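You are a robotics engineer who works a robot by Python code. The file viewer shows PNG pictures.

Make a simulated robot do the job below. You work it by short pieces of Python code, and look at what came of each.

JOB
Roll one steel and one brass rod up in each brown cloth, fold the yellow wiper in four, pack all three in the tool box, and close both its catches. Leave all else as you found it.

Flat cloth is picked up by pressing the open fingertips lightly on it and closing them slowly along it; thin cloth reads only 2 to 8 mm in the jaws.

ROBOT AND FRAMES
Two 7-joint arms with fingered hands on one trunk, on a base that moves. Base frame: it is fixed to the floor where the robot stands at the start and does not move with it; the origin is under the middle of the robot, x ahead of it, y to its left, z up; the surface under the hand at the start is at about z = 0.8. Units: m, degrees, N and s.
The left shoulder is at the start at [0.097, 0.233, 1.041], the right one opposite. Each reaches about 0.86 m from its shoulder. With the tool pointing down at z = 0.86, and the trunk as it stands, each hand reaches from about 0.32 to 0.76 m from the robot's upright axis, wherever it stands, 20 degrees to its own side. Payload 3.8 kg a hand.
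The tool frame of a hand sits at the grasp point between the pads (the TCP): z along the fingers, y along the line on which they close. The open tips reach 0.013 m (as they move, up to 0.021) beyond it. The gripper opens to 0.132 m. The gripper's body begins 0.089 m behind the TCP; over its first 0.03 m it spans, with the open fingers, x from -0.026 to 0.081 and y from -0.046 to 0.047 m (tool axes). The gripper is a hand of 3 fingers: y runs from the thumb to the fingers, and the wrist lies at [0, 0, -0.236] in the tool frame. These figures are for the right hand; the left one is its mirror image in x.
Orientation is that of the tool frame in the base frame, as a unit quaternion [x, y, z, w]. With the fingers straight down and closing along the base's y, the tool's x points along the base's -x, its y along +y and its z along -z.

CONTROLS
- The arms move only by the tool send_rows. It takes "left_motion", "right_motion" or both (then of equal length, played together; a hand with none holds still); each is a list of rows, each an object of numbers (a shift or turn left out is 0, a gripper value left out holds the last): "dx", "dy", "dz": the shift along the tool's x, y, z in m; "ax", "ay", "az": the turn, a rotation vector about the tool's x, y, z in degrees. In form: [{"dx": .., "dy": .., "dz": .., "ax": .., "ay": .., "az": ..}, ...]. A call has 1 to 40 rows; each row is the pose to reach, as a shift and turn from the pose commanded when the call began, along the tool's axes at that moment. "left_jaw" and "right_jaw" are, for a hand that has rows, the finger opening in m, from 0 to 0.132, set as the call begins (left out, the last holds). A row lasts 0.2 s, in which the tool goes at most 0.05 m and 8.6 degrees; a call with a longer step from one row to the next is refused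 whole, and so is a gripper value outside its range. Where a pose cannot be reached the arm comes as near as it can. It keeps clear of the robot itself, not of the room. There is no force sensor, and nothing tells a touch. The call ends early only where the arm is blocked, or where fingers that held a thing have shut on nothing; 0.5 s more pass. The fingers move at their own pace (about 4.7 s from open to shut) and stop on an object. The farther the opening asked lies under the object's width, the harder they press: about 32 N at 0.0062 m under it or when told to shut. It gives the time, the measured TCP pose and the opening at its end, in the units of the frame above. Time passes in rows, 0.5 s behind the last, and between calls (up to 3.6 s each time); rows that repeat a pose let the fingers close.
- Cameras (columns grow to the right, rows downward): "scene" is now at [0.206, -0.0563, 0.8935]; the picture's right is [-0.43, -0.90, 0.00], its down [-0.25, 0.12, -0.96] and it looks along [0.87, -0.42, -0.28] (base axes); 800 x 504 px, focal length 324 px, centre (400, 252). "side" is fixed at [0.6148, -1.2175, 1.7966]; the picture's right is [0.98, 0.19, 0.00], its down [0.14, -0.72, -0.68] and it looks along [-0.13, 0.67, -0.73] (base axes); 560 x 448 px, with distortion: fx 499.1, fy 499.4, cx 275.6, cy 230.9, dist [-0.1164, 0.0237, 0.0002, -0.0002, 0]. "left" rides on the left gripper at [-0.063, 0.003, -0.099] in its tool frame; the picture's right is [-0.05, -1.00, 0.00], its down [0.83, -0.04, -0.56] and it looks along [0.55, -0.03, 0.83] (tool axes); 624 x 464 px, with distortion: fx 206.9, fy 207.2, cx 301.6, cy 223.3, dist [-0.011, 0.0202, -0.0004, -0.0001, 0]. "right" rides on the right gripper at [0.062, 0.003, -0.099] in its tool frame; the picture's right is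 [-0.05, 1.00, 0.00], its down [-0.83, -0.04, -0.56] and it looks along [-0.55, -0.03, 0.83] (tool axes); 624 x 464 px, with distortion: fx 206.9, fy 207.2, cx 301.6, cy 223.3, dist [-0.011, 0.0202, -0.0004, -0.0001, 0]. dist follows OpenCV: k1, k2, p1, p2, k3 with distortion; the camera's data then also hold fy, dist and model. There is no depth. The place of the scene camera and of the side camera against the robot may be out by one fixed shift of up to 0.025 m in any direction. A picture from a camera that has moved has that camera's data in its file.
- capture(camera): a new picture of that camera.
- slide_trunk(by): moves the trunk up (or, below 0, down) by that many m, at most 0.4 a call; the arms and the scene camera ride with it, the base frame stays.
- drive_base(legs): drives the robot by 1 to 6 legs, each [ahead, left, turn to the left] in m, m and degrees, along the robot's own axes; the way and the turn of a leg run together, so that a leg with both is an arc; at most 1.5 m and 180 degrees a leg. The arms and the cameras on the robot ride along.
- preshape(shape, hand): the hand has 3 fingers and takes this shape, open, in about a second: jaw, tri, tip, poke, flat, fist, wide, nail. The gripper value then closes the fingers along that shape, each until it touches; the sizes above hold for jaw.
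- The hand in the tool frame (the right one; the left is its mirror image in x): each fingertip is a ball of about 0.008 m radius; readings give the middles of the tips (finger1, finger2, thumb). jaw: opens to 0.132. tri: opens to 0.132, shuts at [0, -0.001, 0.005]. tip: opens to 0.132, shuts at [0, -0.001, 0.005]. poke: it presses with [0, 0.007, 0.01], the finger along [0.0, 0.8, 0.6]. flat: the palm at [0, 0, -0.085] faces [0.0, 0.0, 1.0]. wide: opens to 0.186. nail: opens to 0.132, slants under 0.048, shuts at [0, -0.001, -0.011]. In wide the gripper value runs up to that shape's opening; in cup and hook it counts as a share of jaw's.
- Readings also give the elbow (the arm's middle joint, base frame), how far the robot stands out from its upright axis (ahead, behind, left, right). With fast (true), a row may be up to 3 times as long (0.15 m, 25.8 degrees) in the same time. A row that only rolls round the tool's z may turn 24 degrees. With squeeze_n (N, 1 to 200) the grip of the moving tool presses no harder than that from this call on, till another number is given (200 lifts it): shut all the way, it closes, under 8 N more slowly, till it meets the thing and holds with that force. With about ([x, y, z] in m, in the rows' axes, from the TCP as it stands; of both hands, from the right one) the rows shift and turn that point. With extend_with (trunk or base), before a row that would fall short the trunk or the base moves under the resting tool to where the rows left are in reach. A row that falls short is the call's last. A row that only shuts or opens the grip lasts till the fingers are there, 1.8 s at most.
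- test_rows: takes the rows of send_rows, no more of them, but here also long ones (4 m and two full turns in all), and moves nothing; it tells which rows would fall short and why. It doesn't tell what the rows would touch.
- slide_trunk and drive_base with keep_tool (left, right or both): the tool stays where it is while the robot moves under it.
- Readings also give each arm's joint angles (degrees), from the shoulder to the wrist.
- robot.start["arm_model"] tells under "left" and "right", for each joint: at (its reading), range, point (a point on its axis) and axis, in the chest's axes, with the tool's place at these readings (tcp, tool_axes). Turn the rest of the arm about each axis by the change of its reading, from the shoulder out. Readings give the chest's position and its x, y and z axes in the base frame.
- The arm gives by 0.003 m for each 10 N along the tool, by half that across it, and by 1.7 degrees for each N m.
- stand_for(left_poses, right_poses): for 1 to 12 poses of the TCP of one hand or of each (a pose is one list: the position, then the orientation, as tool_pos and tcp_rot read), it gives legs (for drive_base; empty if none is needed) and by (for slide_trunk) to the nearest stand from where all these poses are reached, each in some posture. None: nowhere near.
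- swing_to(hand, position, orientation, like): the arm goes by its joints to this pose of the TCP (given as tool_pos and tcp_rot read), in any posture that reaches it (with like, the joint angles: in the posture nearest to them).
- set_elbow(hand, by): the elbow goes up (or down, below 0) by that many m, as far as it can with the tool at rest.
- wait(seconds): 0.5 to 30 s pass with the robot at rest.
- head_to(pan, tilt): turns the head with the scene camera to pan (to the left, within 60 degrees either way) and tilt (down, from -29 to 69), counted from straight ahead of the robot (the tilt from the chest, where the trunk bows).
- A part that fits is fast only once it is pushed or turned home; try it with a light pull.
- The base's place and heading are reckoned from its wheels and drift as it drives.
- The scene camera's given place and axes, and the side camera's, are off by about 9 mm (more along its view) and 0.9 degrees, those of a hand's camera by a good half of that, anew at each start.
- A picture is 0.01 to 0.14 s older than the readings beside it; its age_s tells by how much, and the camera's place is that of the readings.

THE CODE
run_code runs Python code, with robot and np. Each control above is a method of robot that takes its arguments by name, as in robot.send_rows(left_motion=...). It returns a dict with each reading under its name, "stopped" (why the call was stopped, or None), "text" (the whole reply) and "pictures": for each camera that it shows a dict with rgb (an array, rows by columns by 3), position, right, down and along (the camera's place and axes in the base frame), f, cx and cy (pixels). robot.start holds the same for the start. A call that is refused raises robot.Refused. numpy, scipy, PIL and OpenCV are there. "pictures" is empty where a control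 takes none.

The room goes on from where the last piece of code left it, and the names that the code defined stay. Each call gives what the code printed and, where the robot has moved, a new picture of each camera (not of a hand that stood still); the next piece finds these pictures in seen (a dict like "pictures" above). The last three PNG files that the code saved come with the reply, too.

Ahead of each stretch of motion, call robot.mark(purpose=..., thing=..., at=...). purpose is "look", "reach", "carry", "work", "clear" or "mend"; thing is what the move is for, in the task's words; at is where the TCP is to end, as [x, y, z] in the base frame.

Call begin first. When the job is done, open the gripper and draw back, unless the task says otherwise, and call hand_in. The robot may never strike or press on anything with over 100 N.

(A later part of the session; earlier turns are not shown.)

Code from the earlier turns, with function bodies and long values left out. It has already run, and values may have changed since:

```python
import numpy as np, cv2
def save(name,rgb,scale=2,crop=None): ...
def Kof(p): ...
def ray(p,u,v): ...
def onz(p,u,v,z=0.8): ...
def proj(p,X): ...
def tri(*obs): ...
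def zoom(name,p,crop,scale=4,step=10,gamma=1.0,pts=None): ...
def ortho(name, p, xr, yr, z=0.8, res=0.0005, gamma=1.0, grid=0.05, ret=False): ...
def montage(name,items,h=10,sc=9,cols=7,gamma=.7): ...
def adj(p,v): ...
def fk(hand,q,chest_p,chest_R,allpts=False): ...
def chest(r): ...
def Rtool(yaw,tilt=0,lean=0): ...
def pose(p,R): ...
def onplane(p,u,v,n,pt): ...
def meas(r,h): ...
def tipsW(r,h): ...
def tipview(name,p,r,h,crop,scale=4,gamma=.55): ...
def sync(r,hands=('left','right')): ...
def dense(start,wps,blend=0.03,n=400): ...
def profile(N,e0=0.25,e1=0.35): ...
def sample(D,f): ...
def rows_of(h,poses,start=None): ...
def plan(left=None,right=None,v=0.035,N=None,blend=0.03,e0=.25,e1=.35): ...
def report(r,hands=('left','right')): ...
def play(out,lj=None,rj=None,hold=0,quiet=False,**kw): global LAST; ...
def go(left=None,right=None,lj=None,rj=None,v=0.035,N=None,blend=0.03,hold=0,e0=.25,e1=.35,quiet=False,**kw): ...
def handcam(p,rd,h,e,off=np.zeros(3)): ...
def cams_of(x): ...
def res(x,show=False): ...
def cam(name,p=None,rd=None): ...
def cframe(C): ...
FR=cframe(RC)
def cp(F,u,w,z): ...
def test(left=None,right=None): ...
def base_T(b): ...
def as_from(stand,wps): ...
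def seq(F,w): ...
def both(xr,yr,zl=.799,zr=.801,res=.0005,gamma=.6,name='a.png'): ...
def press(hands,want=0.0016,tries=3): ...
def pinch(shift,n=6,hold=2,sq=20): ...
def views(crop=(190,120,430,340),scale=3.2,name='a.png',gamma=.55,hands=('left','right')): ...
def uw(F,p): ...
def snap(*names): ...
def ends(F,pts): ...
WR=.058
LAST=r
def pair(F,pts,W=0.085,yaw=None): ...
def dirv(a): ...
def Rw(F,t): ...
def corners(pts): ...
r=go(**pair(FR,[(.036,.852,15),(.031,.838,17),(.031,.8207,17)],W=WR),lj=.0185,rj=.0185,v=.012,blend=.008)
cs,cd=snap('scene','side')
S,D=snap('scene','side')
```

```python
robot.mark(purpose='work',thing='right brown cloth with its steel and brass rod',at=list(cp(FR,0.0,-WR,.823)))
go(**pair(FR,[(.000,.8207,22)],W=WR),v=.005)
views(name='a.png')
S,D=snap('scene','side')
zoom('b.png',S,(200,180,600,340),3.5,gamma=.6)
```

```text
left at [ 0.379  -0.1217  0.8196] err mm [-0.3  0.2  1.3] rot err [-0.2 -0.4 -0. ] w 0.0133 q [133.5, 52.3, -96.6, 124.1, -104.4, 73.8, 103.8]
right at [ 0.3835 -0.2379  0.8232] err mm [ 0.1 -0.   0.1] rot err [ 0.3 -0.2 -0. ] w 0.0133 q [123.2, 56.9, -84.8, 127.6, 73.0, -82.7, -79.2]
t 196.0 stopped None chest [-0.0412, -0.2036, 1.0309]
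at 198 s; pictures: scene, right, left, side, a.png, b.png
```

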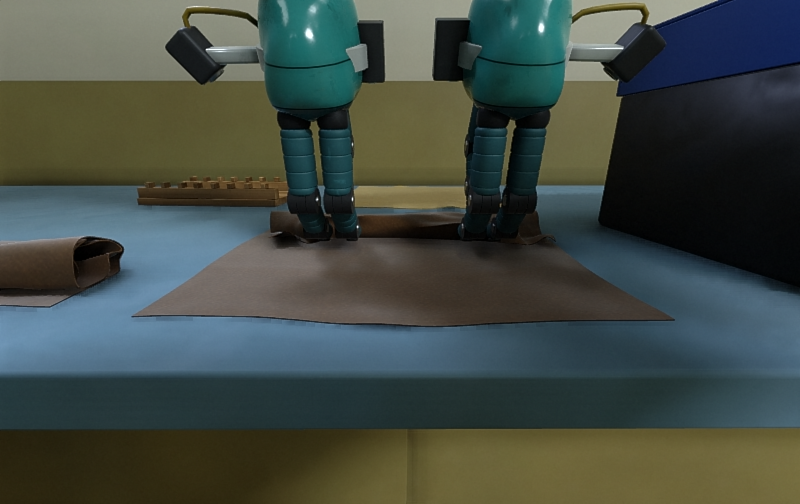

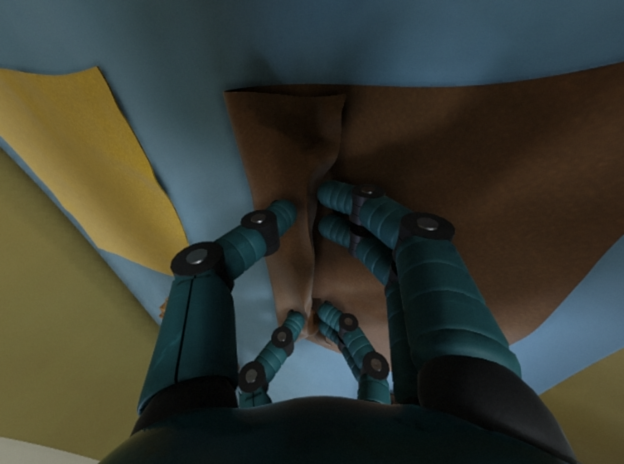

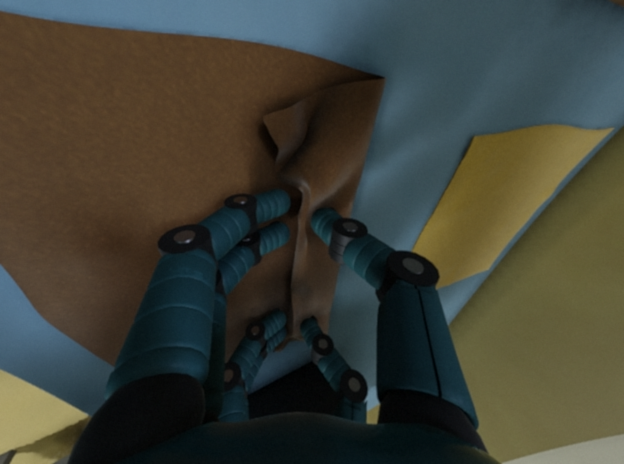

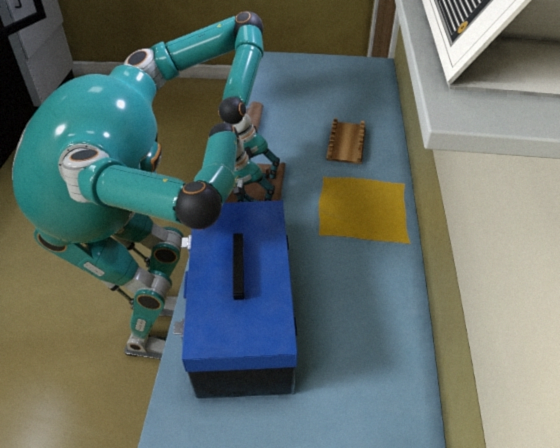

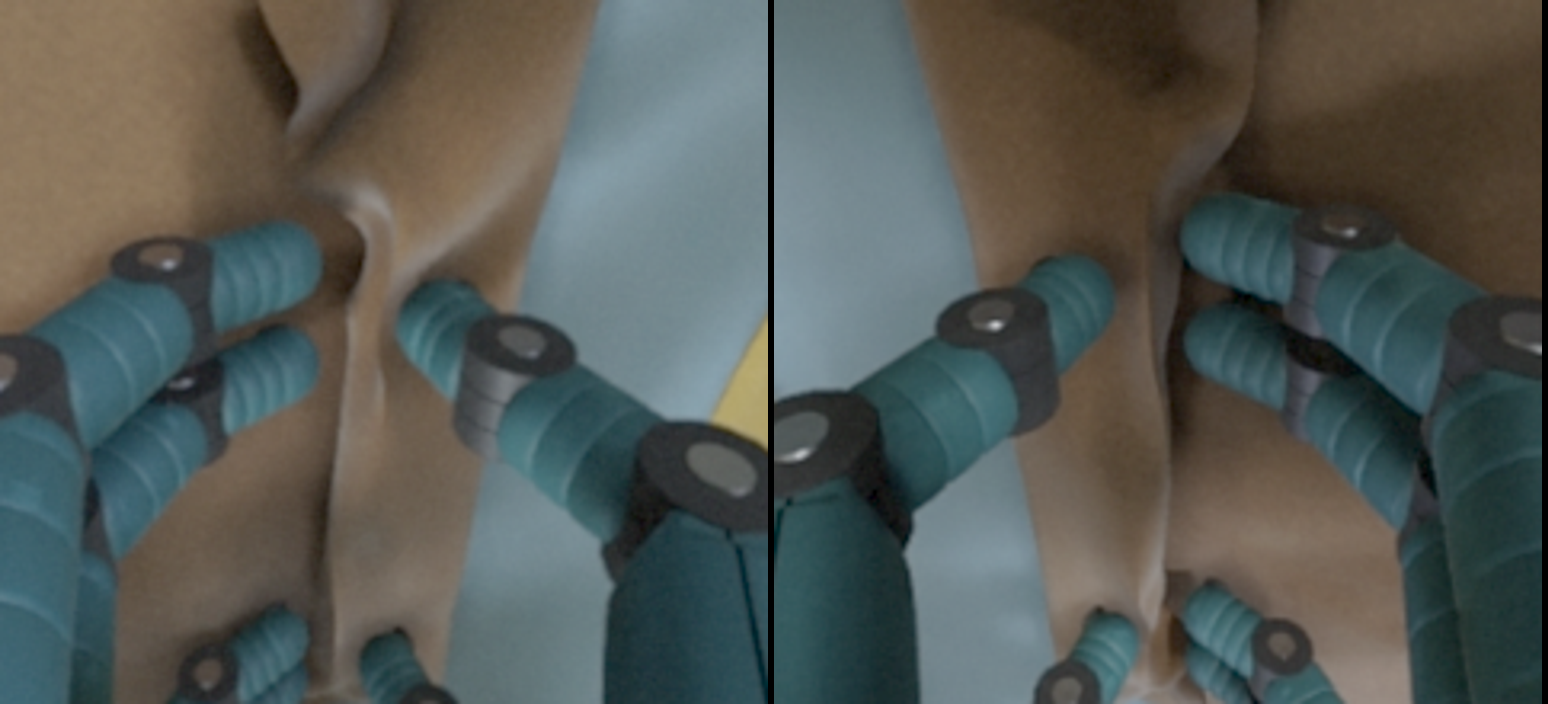

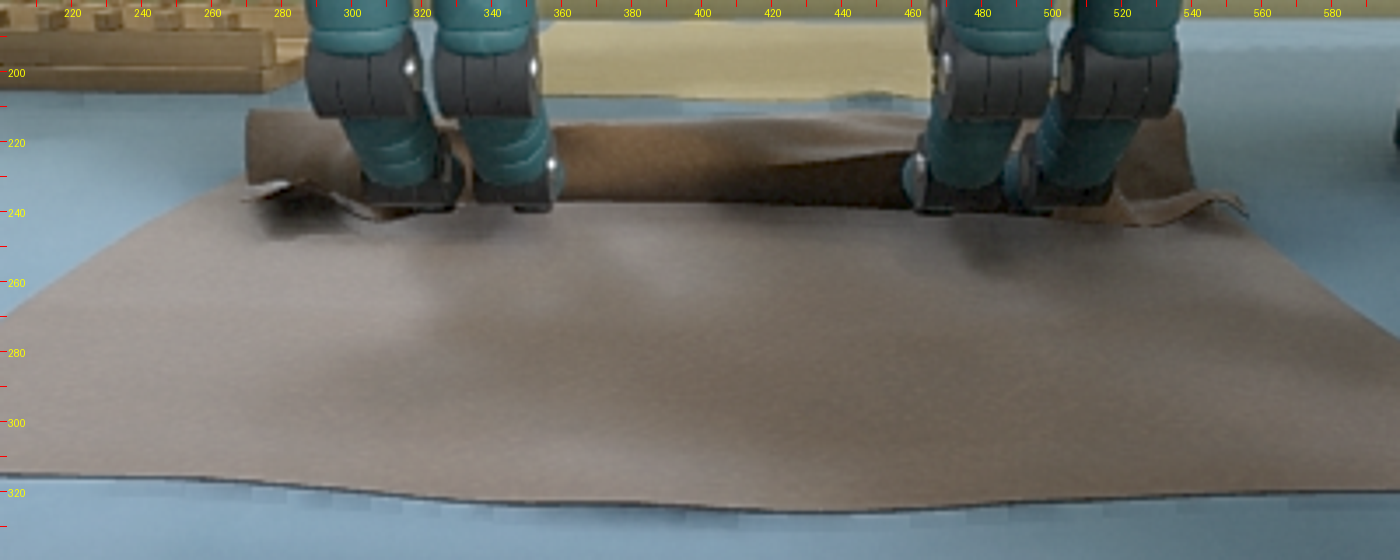

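```python
both((0.33,0.47),(-0.33,-0.03),zl=.812,zr=.816,res=.0004,name='a.png')
for h in('left','right'):
    print(h,[np.round(np.r_[uw(FR,t),t[2]],4) for t in tipsW(LAST,h)])
for u in (0,.02,.04,.06): print(u,cp(FR,u,0,0),cp(FR,u,.058,0),cp(FR,u,-.058,0))
```

```text
left [array([-0.009 ,  0.0703,  0.8091]), array([-0.0092,  0.0461,  0.8091]), array([0.02  , 0.0582, 0.8208])]
right [array([-0.0134, -0.0704,  0.8133]), array([-0.0135, -0.0457,  0.8138]), array([ 0.0142, -0.0586,  0.8249])]
0 [ 0.3813 -0.1799  0.    ] [ 0.3768 -0.122   0.    ] [ 0.3859 -0.2377  0.    ]
0.02 [ 0.4013 -0.1783  0.    ] [ 0.3967 -0.1205  0.    ] [ 0.4059 -0.2361  0.    ]
0.04 [ 0.4212 -0.1767  0.    ] [ 0.4166 -0.1189  0.    ] [ 0.4258 -0.2345  0.    ]
0.06 [ 0.4412 -0.1751  0.    ] [ 0.4366 -0.1173  0.    ] [ 0.4457 -0.2329  0.    ]
at 199 s; pictures: a.png
```

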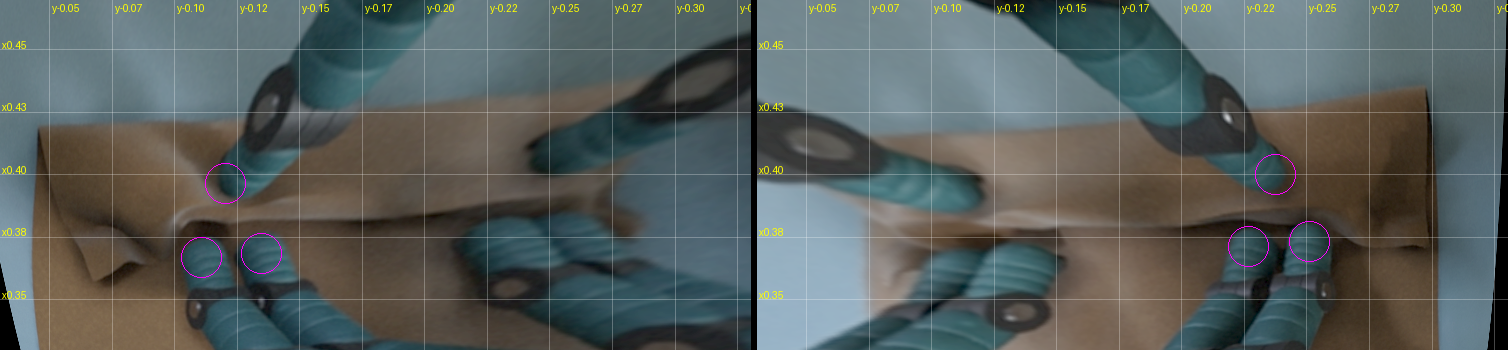

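```python
robot.mark(purpose='work',thing='right brown cloth with its steel and brass rod',at=list(cp(FR,0.0,-WR,.828)))
go(**pair(FR,[(-.002,.838,18),(.012,.848,10),(.046,.846,0),(.048,.8256,0)],W=WR),lj=.010,rj=.010,v=.014,blend=.012,squeeze_n=25)
go(**pair(FR,[(.000,.8256,0)],W=WR),v=.009)
views(name='a.png')
S,D=snap('scene','side')
zoom('b.png',S,(200,180,600,340),3.5,gamma=.6)
```

```text
left at [ 0.4276 -0.1178  0.8256] err mm [0.5 0.3 2.4] rot err [-0.2 -0.2  0.2] w 0.0097 q [129.4, 48.4, -92.0, 93.9, -76.4, 78.3, 70.8]
right at [ 0.4311 -0.234   0.8308] err mm [-0.2  0.1  2.8] rot err [ 0.2  0.  -0.1] w 0.0106 q [122.2, 52.5, -81.8, 97.9, 98.4, -85.1, -107.8]
t 201.1 stopped None chest [-0.0418, -0.2037, 1.0321]
left at [ 0.3788 -0.122   0.8243] err mm [-0.5 -0.1  1.1] rot err [-0.2 -0.2  0.1] w 0.0087 q [130.1, 51.4, -91.7, 105.8, -77.8, 76.8, 79.7]
right at [ 0.3828 -0.238   0.8295] err mm [-0.6 -0.1  1.5] rot err [ 0.1 -0.2 -0.1] w 0.01 q [121.8, 55.3, -80.8, 109.4, 97.7, -84.6, -98.9]
t 203.5 stopped None chest [-0.0416, -0.2037, 1.0319]
at 206 s; pictures: scene, right, left, side, a.png, b.png
```

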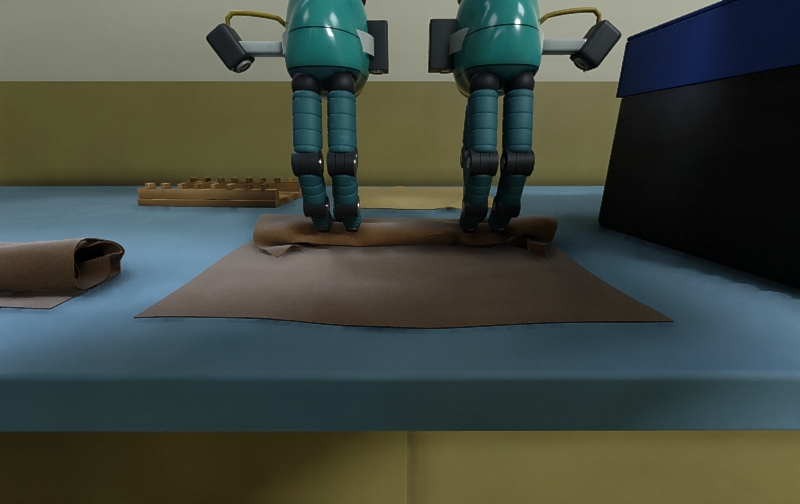

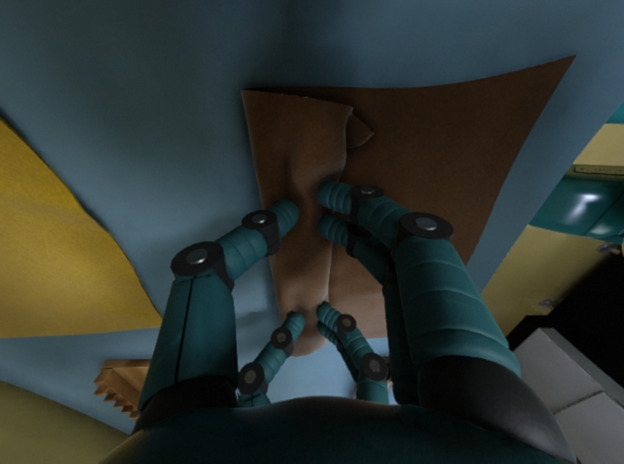

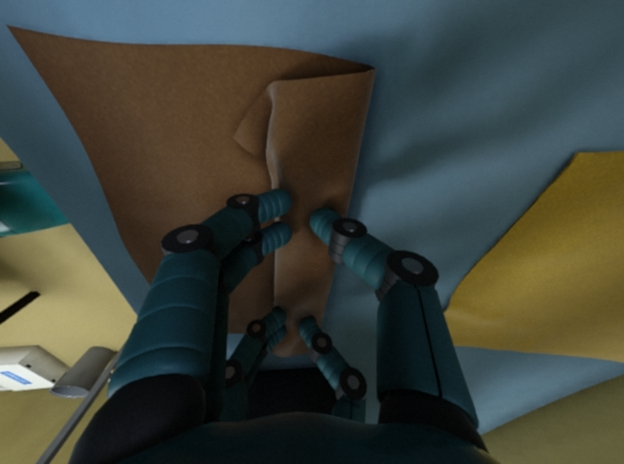

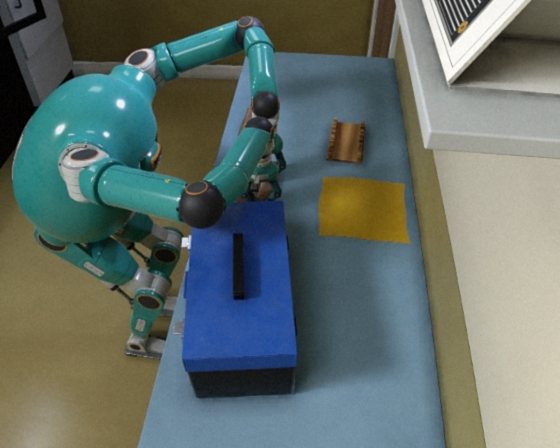

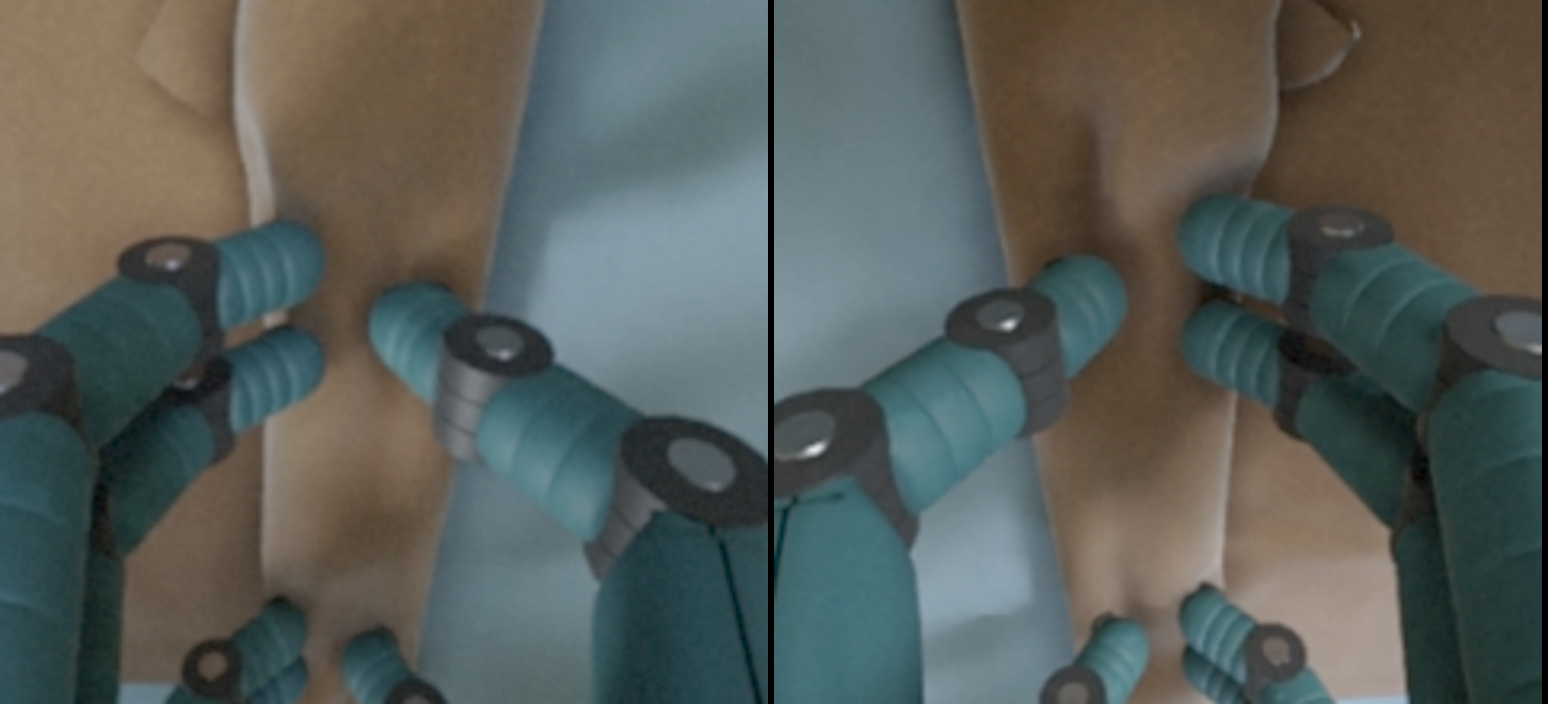

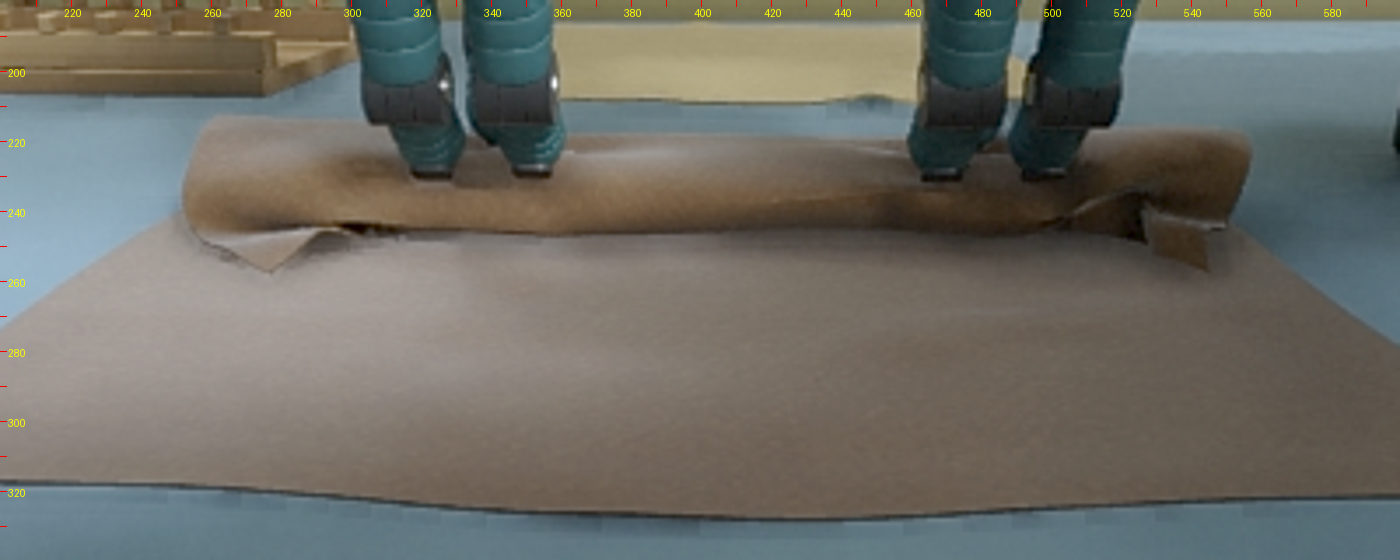

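```python
robot.mark(purpose='work',thing='right brown cloth with its steel and brass rod',at=list(cp(FR,0.0,-WR,.852)))
go(**pair(FR,[(-.046,.8256,0),(-.050,.846,0),(-.030,.853,0),(0.0,.850,0)],W=WR),v=.011,blend=.008)
both((0.24,0.44),(-0.33,-0.03),zl=.812,zr=.816,res=.0004,name='a.png')
S,D=snap('scene','side')
zoom('b.png',S,(150,180,650,340),3,gamma=.6)
```

```text
left at [ 0.3791 -0.1214  0.8474] err mm [-0.2  0.5 -0.2] rot err [-0.2 -0.2  0.1] w 0.0096 q [132.7, 52.2, -90.5, 105.3, -75.0, 79.1, 78.9]
right at [ 0.3837 -0.238   0.8528] err mm [ 0.3 -0.1  0.4] rot err [ 0.1 -0.1 -0.1] w 0.01 q [125.3, 56.1, -80.6, 108.7, 101.2, -86.1, -99.8]
t 209.6 stopped None chest [-0.0406, -0.2037, 1.029]
at 211 s; pictures: scene, right, left, side, a.png, b.png
```

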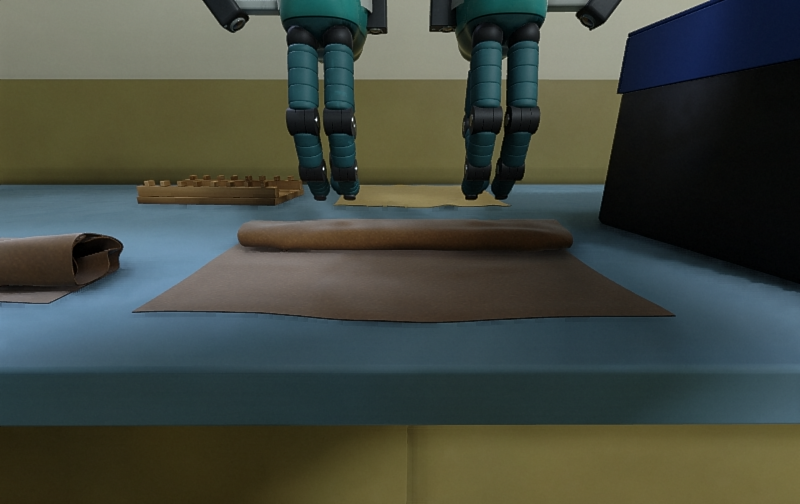

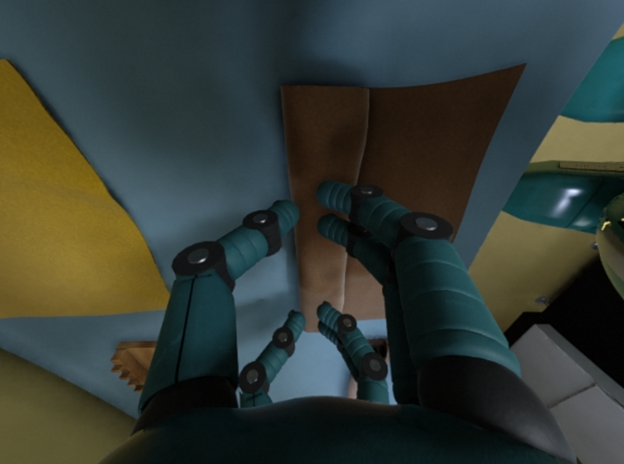

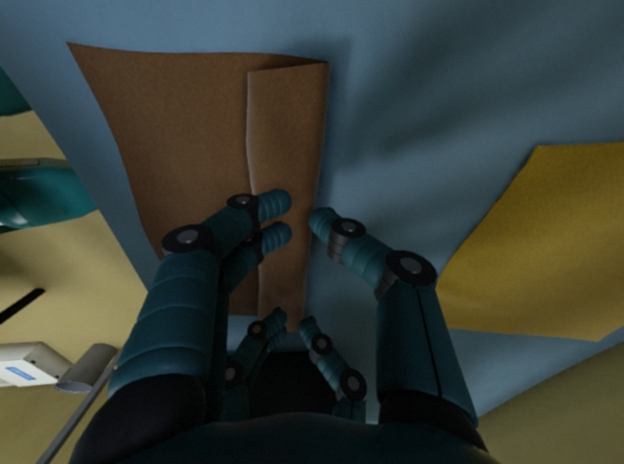

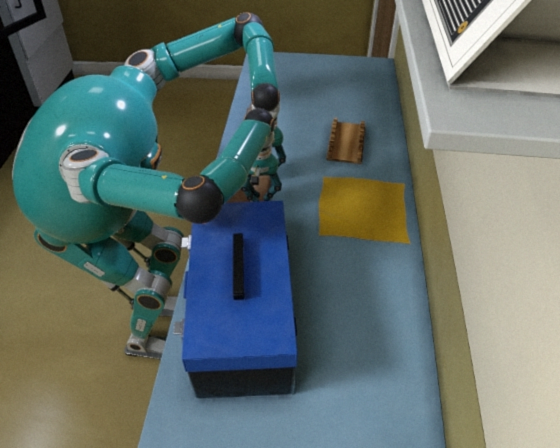

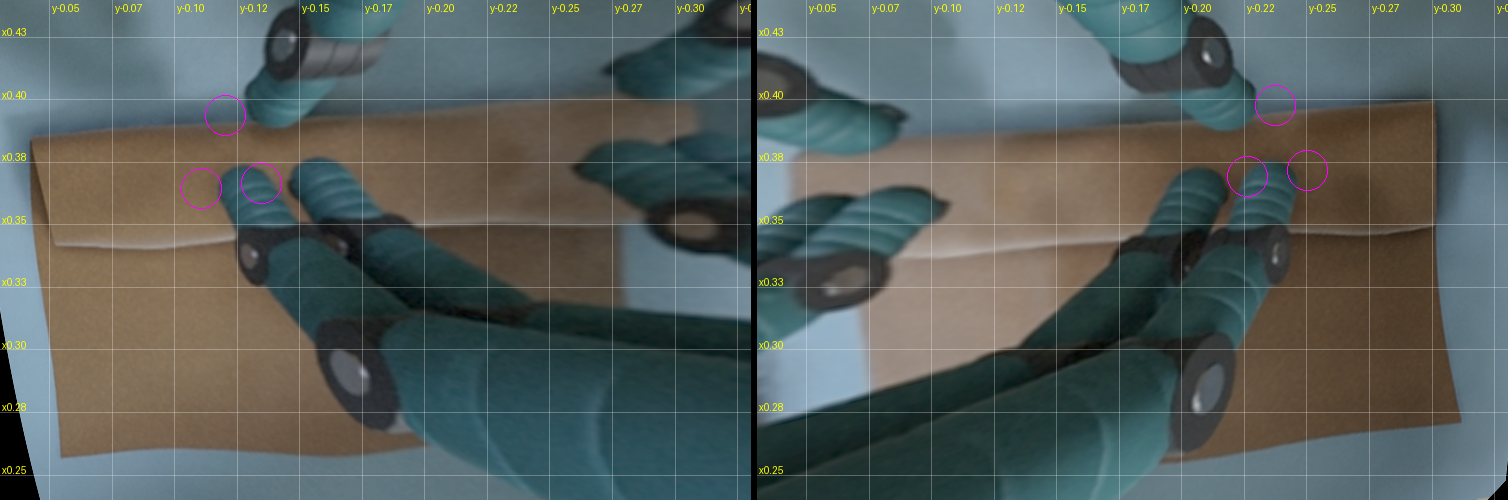

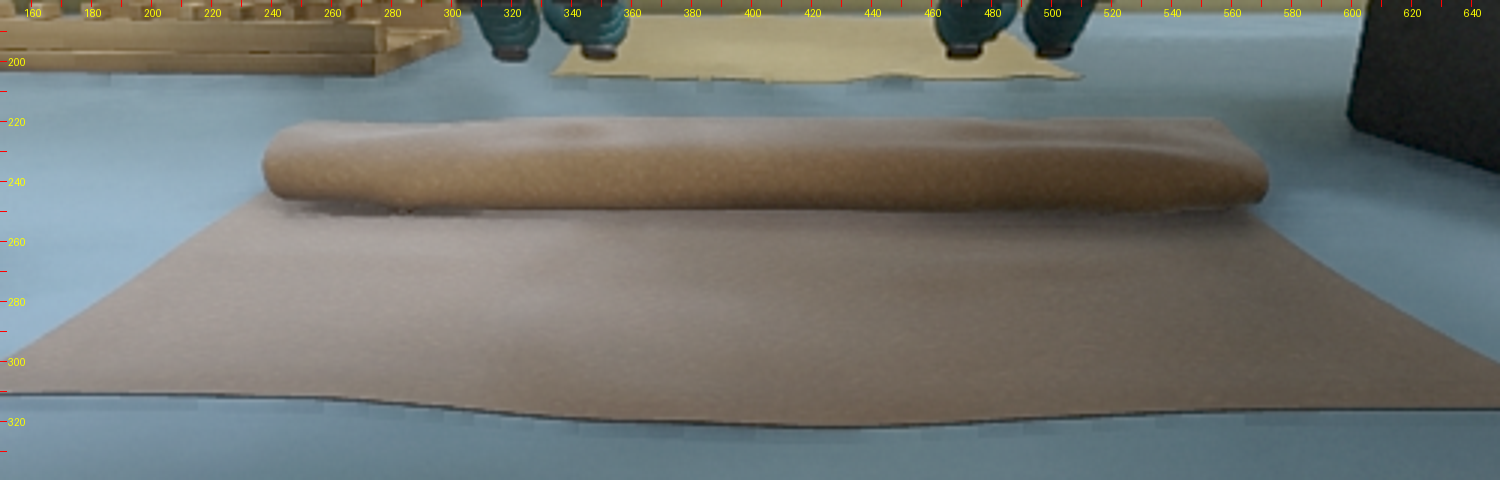

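```python
robot.mark(purpose='work',thing='right brown cloth with its steel and brass rod',at=list(cp(FR,-0.03,-WR,.852)))
go(**pair(FR,[(.016,.842,0),(.016,.8258,0),(-.084,.8258,0),(-.088,.846,0),(-.068,.853,0),(-0.036,.850,0)],W=WR),v=.011,blend=.006)
both((0.24,0.44),(-0.33,-0.03),zl=.812,zr=.816,res=.0004,name='a.png')
S,D=snap('scene','side')
zoom('b.png',S,(120,180,680,340),2.7,gamma=.6)
```

```text
left at [ 0.3437 -0.1246  0.8473] err mm [ 0.3  0.1 -0.3] rot err [-0.2 -0.2  0.1] w 0.0111 q [133.3, 53.6, -90.3, 113.0, -75.5, 77.9, 85.2]
right at [ 0.3483 -0.2409  0.8527] err mm [ 0.8 -0.2  0.3] rot err [ 0.  -0.2 -0.1] w 0.0084 q [125.1, 57.4, -79.8, 116.3, 101.1, -85.5, -93.4]
t 216.1 stopped None chest [-0.0409, -0.2036, 1.031]
at 216 s; pictures: scene, right, left, side, a.png, b.png
```

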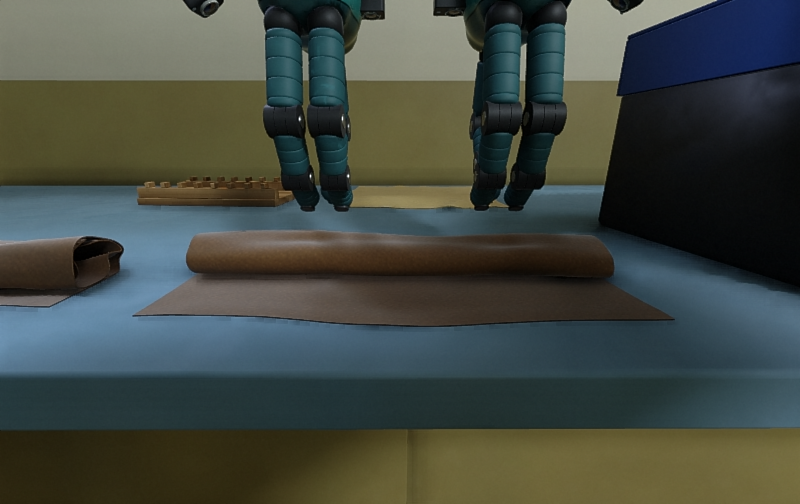

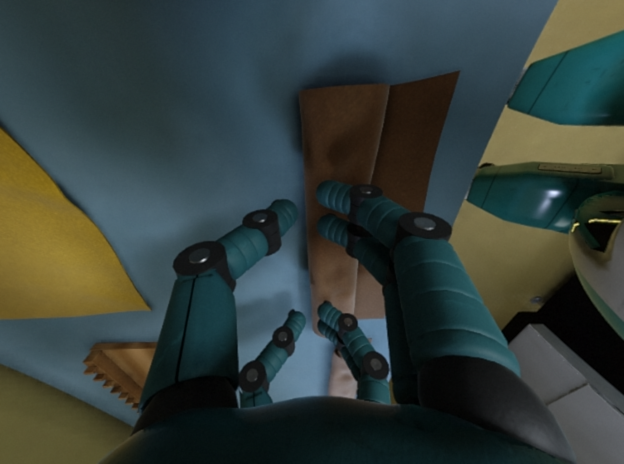

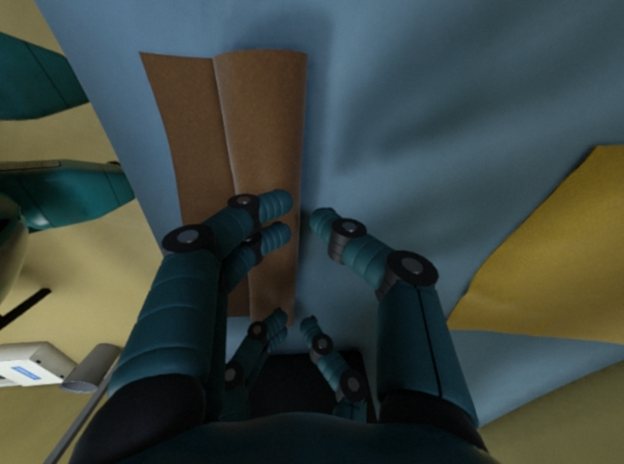

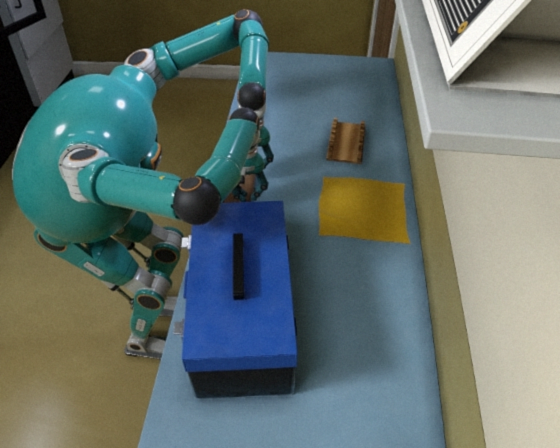

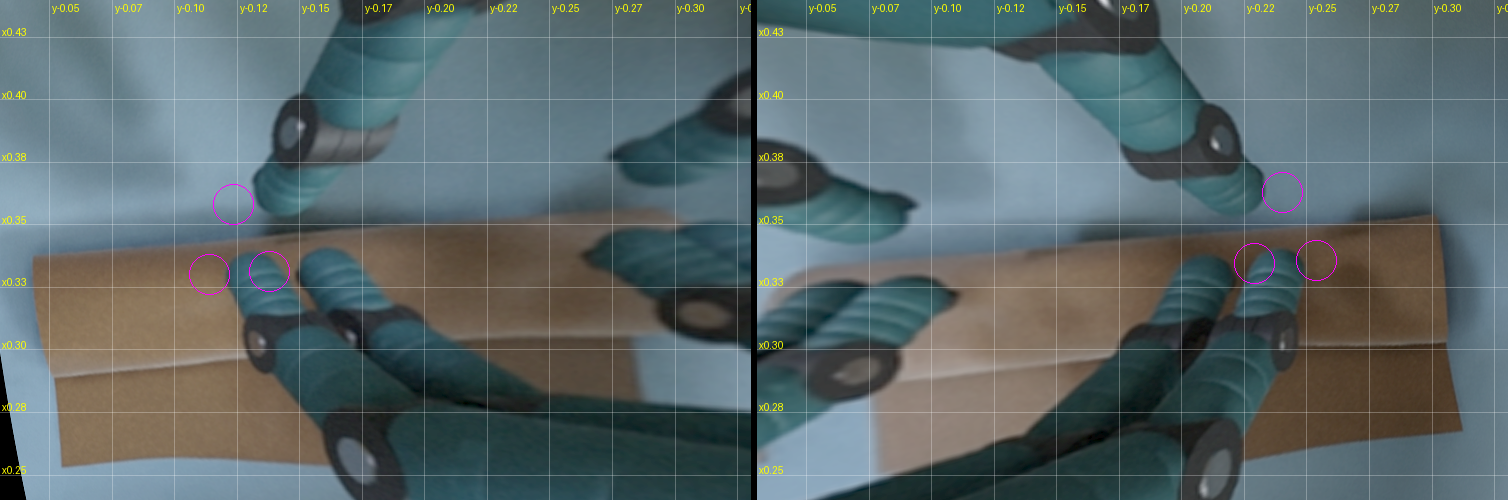

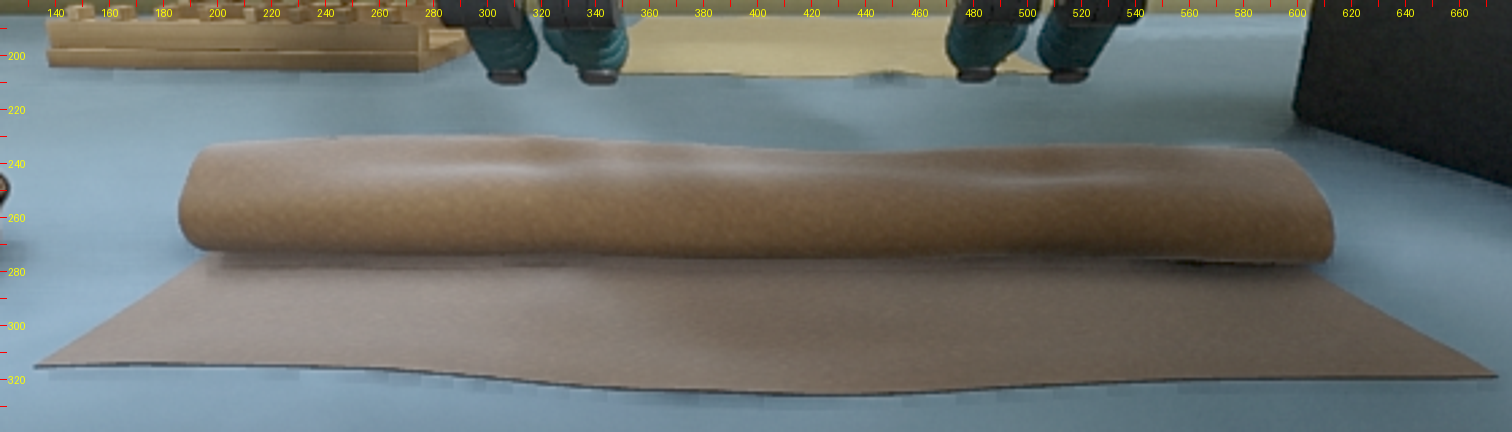

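```python
P=pair(FR,[(-.033,.842,0),(-.033,.8262,0),(-.09,.8262,0),(-.138,.8268,-4),(-.140,.848,-4),(-.115,.856,0),(-0.088,.856,0)],W=WR)
print(test(**P))
```

```text
every row is in reach
left fingertips at the last pose, as now bent (base frame): [[0.278, -0.118, 0.848], [0.28, -0.142, 0.848], [0.305, -0.127, 0.849]]
right fingertips at the last pose, as now bent (base frame): [[0.284, -0.258, 0.852], [0.282, -0.234, 0.853], [0.311, -0.243, 0.853]]
at 216 s; pictures: scene, side
```

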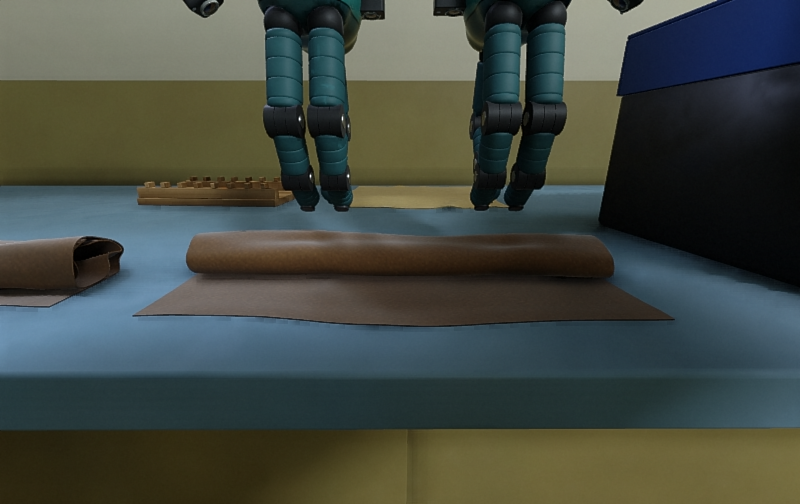

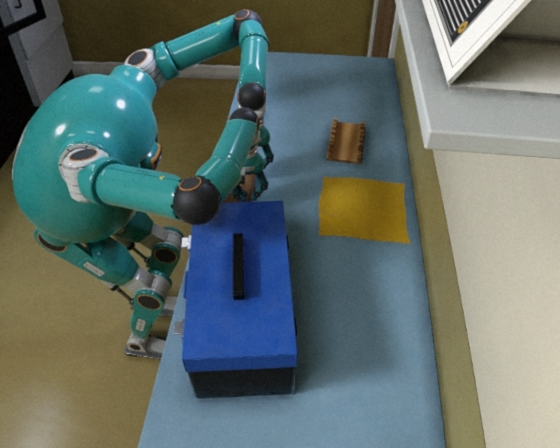

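```python
robot.mark(purpose='work',thing='right brown cloth with its steel and brass rod',at=list(cp(FR,-0.088,-WR,.858)))
go(**P,v=.011,blend=.006)
both((0.20,0.36),(-0.33,-0.03),zl=.812,zr=.816,res=.0004,name='a.png')
S,D=snap('scene','side')
zoom('b.png',S,(60,200,740,400),2.2,gamma=.6)
```

```text
left at [ 0.2919 -0.1291  0.8532] err mm [ 0.4 -0.3 -0.4] rot err [-0.1  0.1  0.1] w 0.0089 q [135.6, 54.6, -89.7, 122.8, -74.6, 76.5, 94.2]
right at [ 0.2954 -0.2446  0.8587] err mm [-0.3  0.2  0.3] rot err [ 0.3  0.2 -0.2] w 0.01 q [126.2, 58.5, -78.1, 126.3, 102.8, -84.8, -84.1]
t 221.8 stopped None chest [-0.041, -0.2037, 1.0314]
at 222 s; pictures: scene, right, left, side, a.png, b.png
```

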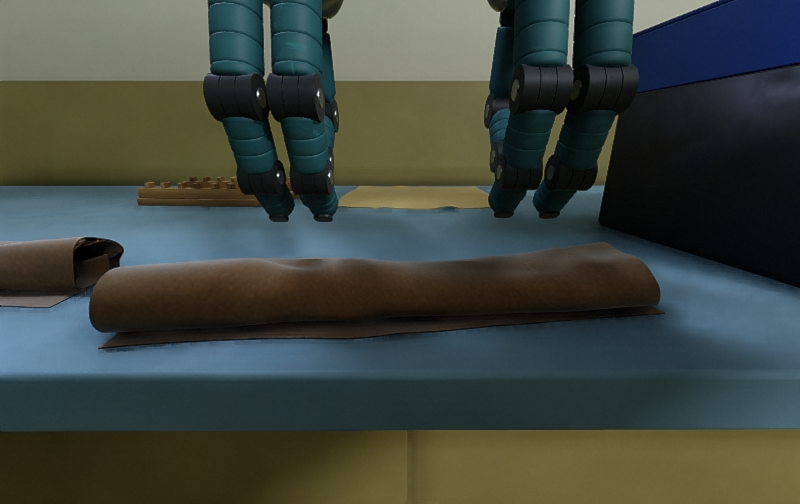

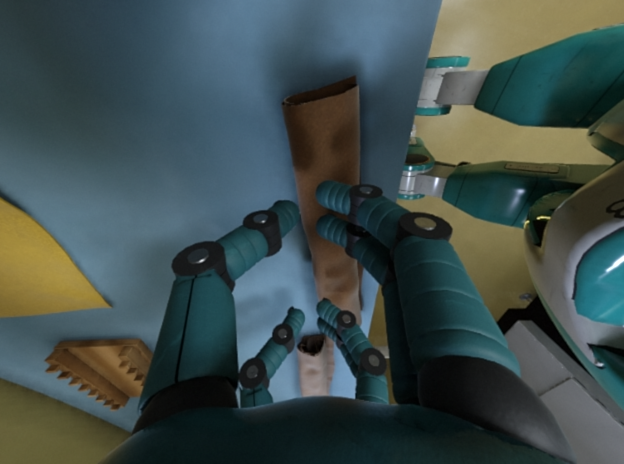

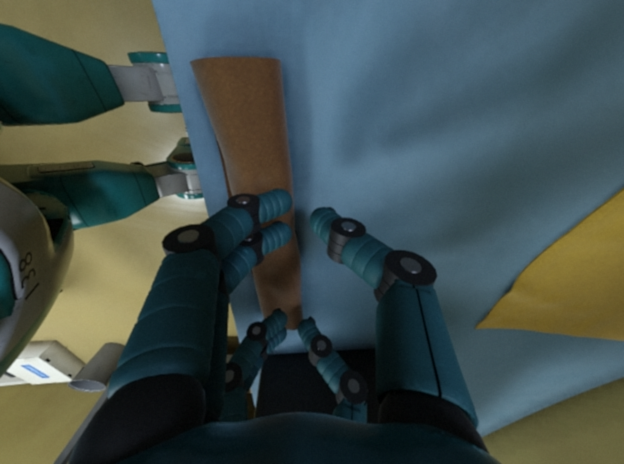

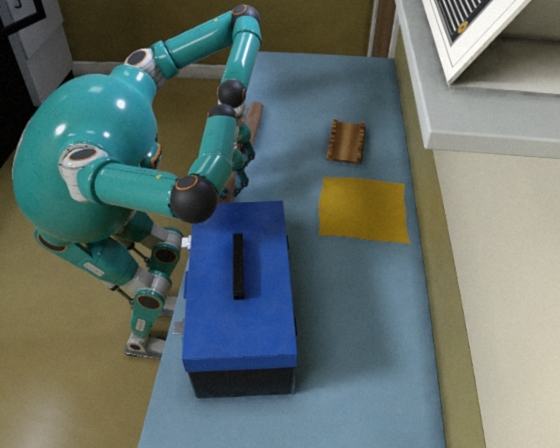

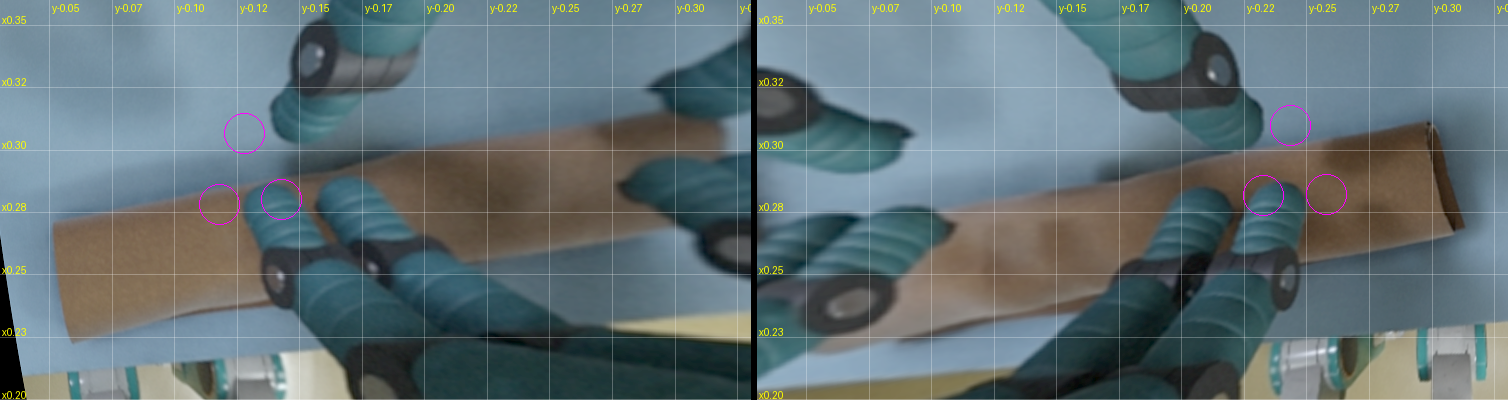

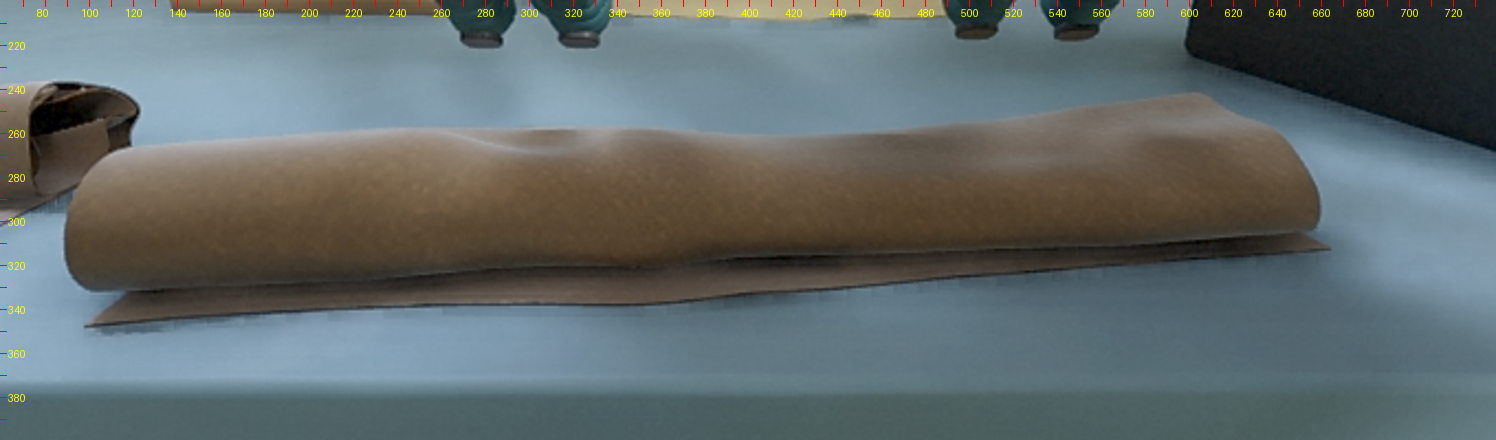

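```python
Wc=np.array([(0.5377,-0.0691),(0.5561,-0.3077),(0.7806,-0.0533),(0.7981,-0.2935)])
cW=Wc.mean(0);d=(Wc[2]+Wc[3]-Wc[0]-Wc[1]);aW=np.degrees(np.arctan2(d[1],d[0]));d2=(Wc[0]+Wc[2]-Wc[1]-Wc[3]);aW2=np.degrees(np.arctan2(d2[1],d2[0]))-90
print(cW,aW,aW2)
FW=(tuple(cW),(aW+aW2)/2)
P=pair(FW,[(0,.812,0),(0,.88,0),(-.03,.95,0),(-.1,.93,10),(-.22,.84,25)],W=.08)
for bx in (-.09,-.03,0.0,0.02,0.04):
    st=(bx,-0.2077+(bx+.0905)*np.tan(np.radians(5.1)),5.1)
    print(bx,test(left=as_from(st,P['left']),right=as_from(st,P['right']))[:700]);print()
print(robot.stand_for(left_poses=[pose(*w) for w in P['left']],right_poses=[pose(*w) for w in P['right']]))
```

```text
[ 0.6681 -0.1809] 3.540287268714643 4.28796336678424
-0.09 left hand would fall short: row 1, 2, 3 (row 1: the arm is stretched; short by 0.072 m and 0.0 degrees; another posture of the arm reaches the last pose; with extend_with the robot looks for a place from which the rows are in reach)
right hand would fall short: row 1, 2, 3 (row 1: the arm is stretched; short by 0.047 m and 0.0 degrees; another posture of the arm reaches the last pose; with extend_with the robot looks for a place from which the rows are in reach)
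left fingertips at the last pose, as now bent (base frame): [[0.435, -0.105, 0.827], [0.437, -0.129, 0.827], [0.46, -0.115, 0.84]]
right fingertips at the last pose, as now bent (base frame): [[0.442, -0.289, 0.833], [0.441, -0.265, 

-0.03 left hand would fall short: row 1, 2, 3 (row 1: the arm is stretched; short by 0.011 m and 0.0 degrees; another posture of the arm reaches the last pose; with extend_with the robot looks for a place from which the rows are in reach)
left fingertips at the last pose, as now bent (base frame): [[0.375, -0.11, 0.826], [0.377, -0.134, 0.827], [0.4, -0.12, 0.84]]
right fingertips at the last pose, as now bent (base frame): [[0.382, -0.294, 0.832], [0.381, -0.27, 0.832], [0.405, -0.28, 0.845]]

0.0 every row is in reach
left fingertips at the last pose, as now bent (base frame): [[0.345, -0.113, 0.826], [0.347, -0.137, 0.826], [0.37, -0.123, 0.84]]
right fingertips at the last pose, as now bent (base frame): [[0.352, -0.297, 0.832], [0.351, -0.273, 0.832], [0.376, -0.283, 0.845]]

0.02 every row is in reach
left fingertips at the last pose, as now bent (base frame): [[0.325, -0.114, 0.826], [0.327, -0.138, 0.826], [0.35, -0.125, 0.84]]
right fingertips at the last pose, as now bent (base frame): [[0.332, -0.298, 0.832], [0.331, -0.274, 0.832], [0.355, -0.285, 0.845]]

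0.04 right hand would fall short: row 5 (row 5: joint 4 at its end (1 is at the shoulder); short by 0.008 m and 1.0 degrees; the last pose is in reach with the trunk moved by -0.05 m; with extend_with the robot looks for a place from which the rows are in reach)
left fingertips at the last pose, as now bent (base frame): [[0.305, -0.116, 0.826], [0.307, -0.14, 0.826], [0.33, -0.127, 0.84]]
right fingertips at the last pose, as now bent (base frame): [[0.312, -0.3, 0.832], [0.311, -0.276, 0.832], [0.335, -0.287, 0.845]]

{'stopped': None, 'text': 'legs: [[0.15, 0.075, 0.0], [0.0, 0.0, -15.0]]\nby: 0.0', 'legs': [[0.15, 0.075, 0.0], [0.0, 0.0, -15.0]], 'by': 0.0, 'pictures': {}}
at 222 s; pictures: scene, side
```

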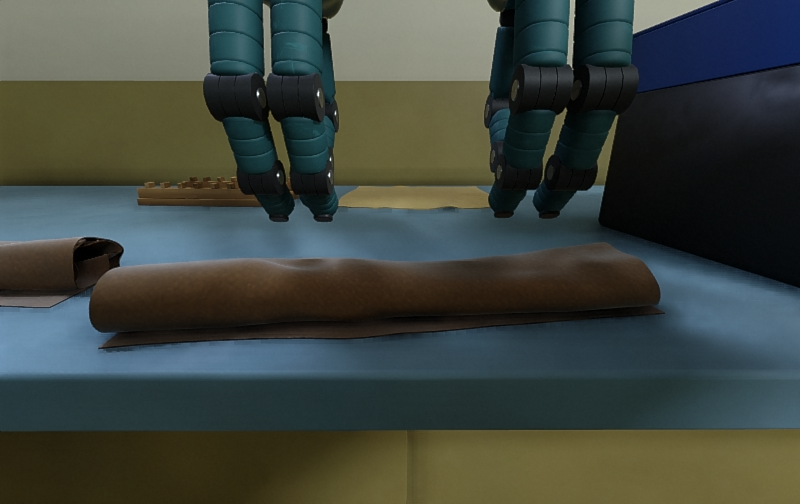

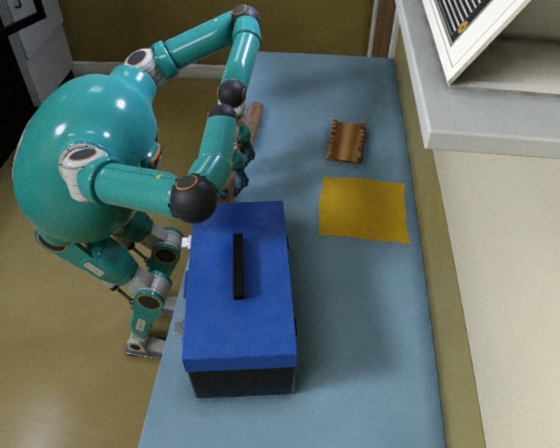

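```python
robot.mark(purpose='reach',thing='yellow wiper',at=list(cp(FW,0,-.075,.885)))
r=robot.drive_base(legs=[[0.105,0,0]]);LAST=r;sync(r);print(r['robot x, y, heading'],r['stopped'])
go(**pair(FW,[(-.2,.885,0),(-.02,.89,0),(0,.88,0)],W=.075),lj=.04,rj=.04,v=.04)
print(LAST['right_elbow'],LAST['left_elbow'])
both((0.50,0.83),(-0.35,-0.01),zl=.799,zr=.803,res=.0005,name='a.png')
```

```text
[0.0154, -0.199, 4.9] None
left at [ 0.6645 -0.1046  0.8773] err mm [-1.   1.3 -0.3] rot err [0.1 0.1 0.3] w 0.0385 q [130.5, 29.8, -88.6, 43.2, -73.8, 91.1, 40.2]
right at [ 0.6705 -0.2562  0.8827] err mm [-0.3 -0.3  0.3] rot err [0.1 0.2 0.1] w 0.04 q [125.0, 43.3, -78.9, 57.6, 98.6, -94.4, -136.9]
t 225.8 stopped None chest [0.0628, -0.1946, 1.0319]
[0.4479, -0.454, 1.0919] [0.408, 0.047, 1.1011]
at 226 s; pictures: scene, right, left, side, a.png
```

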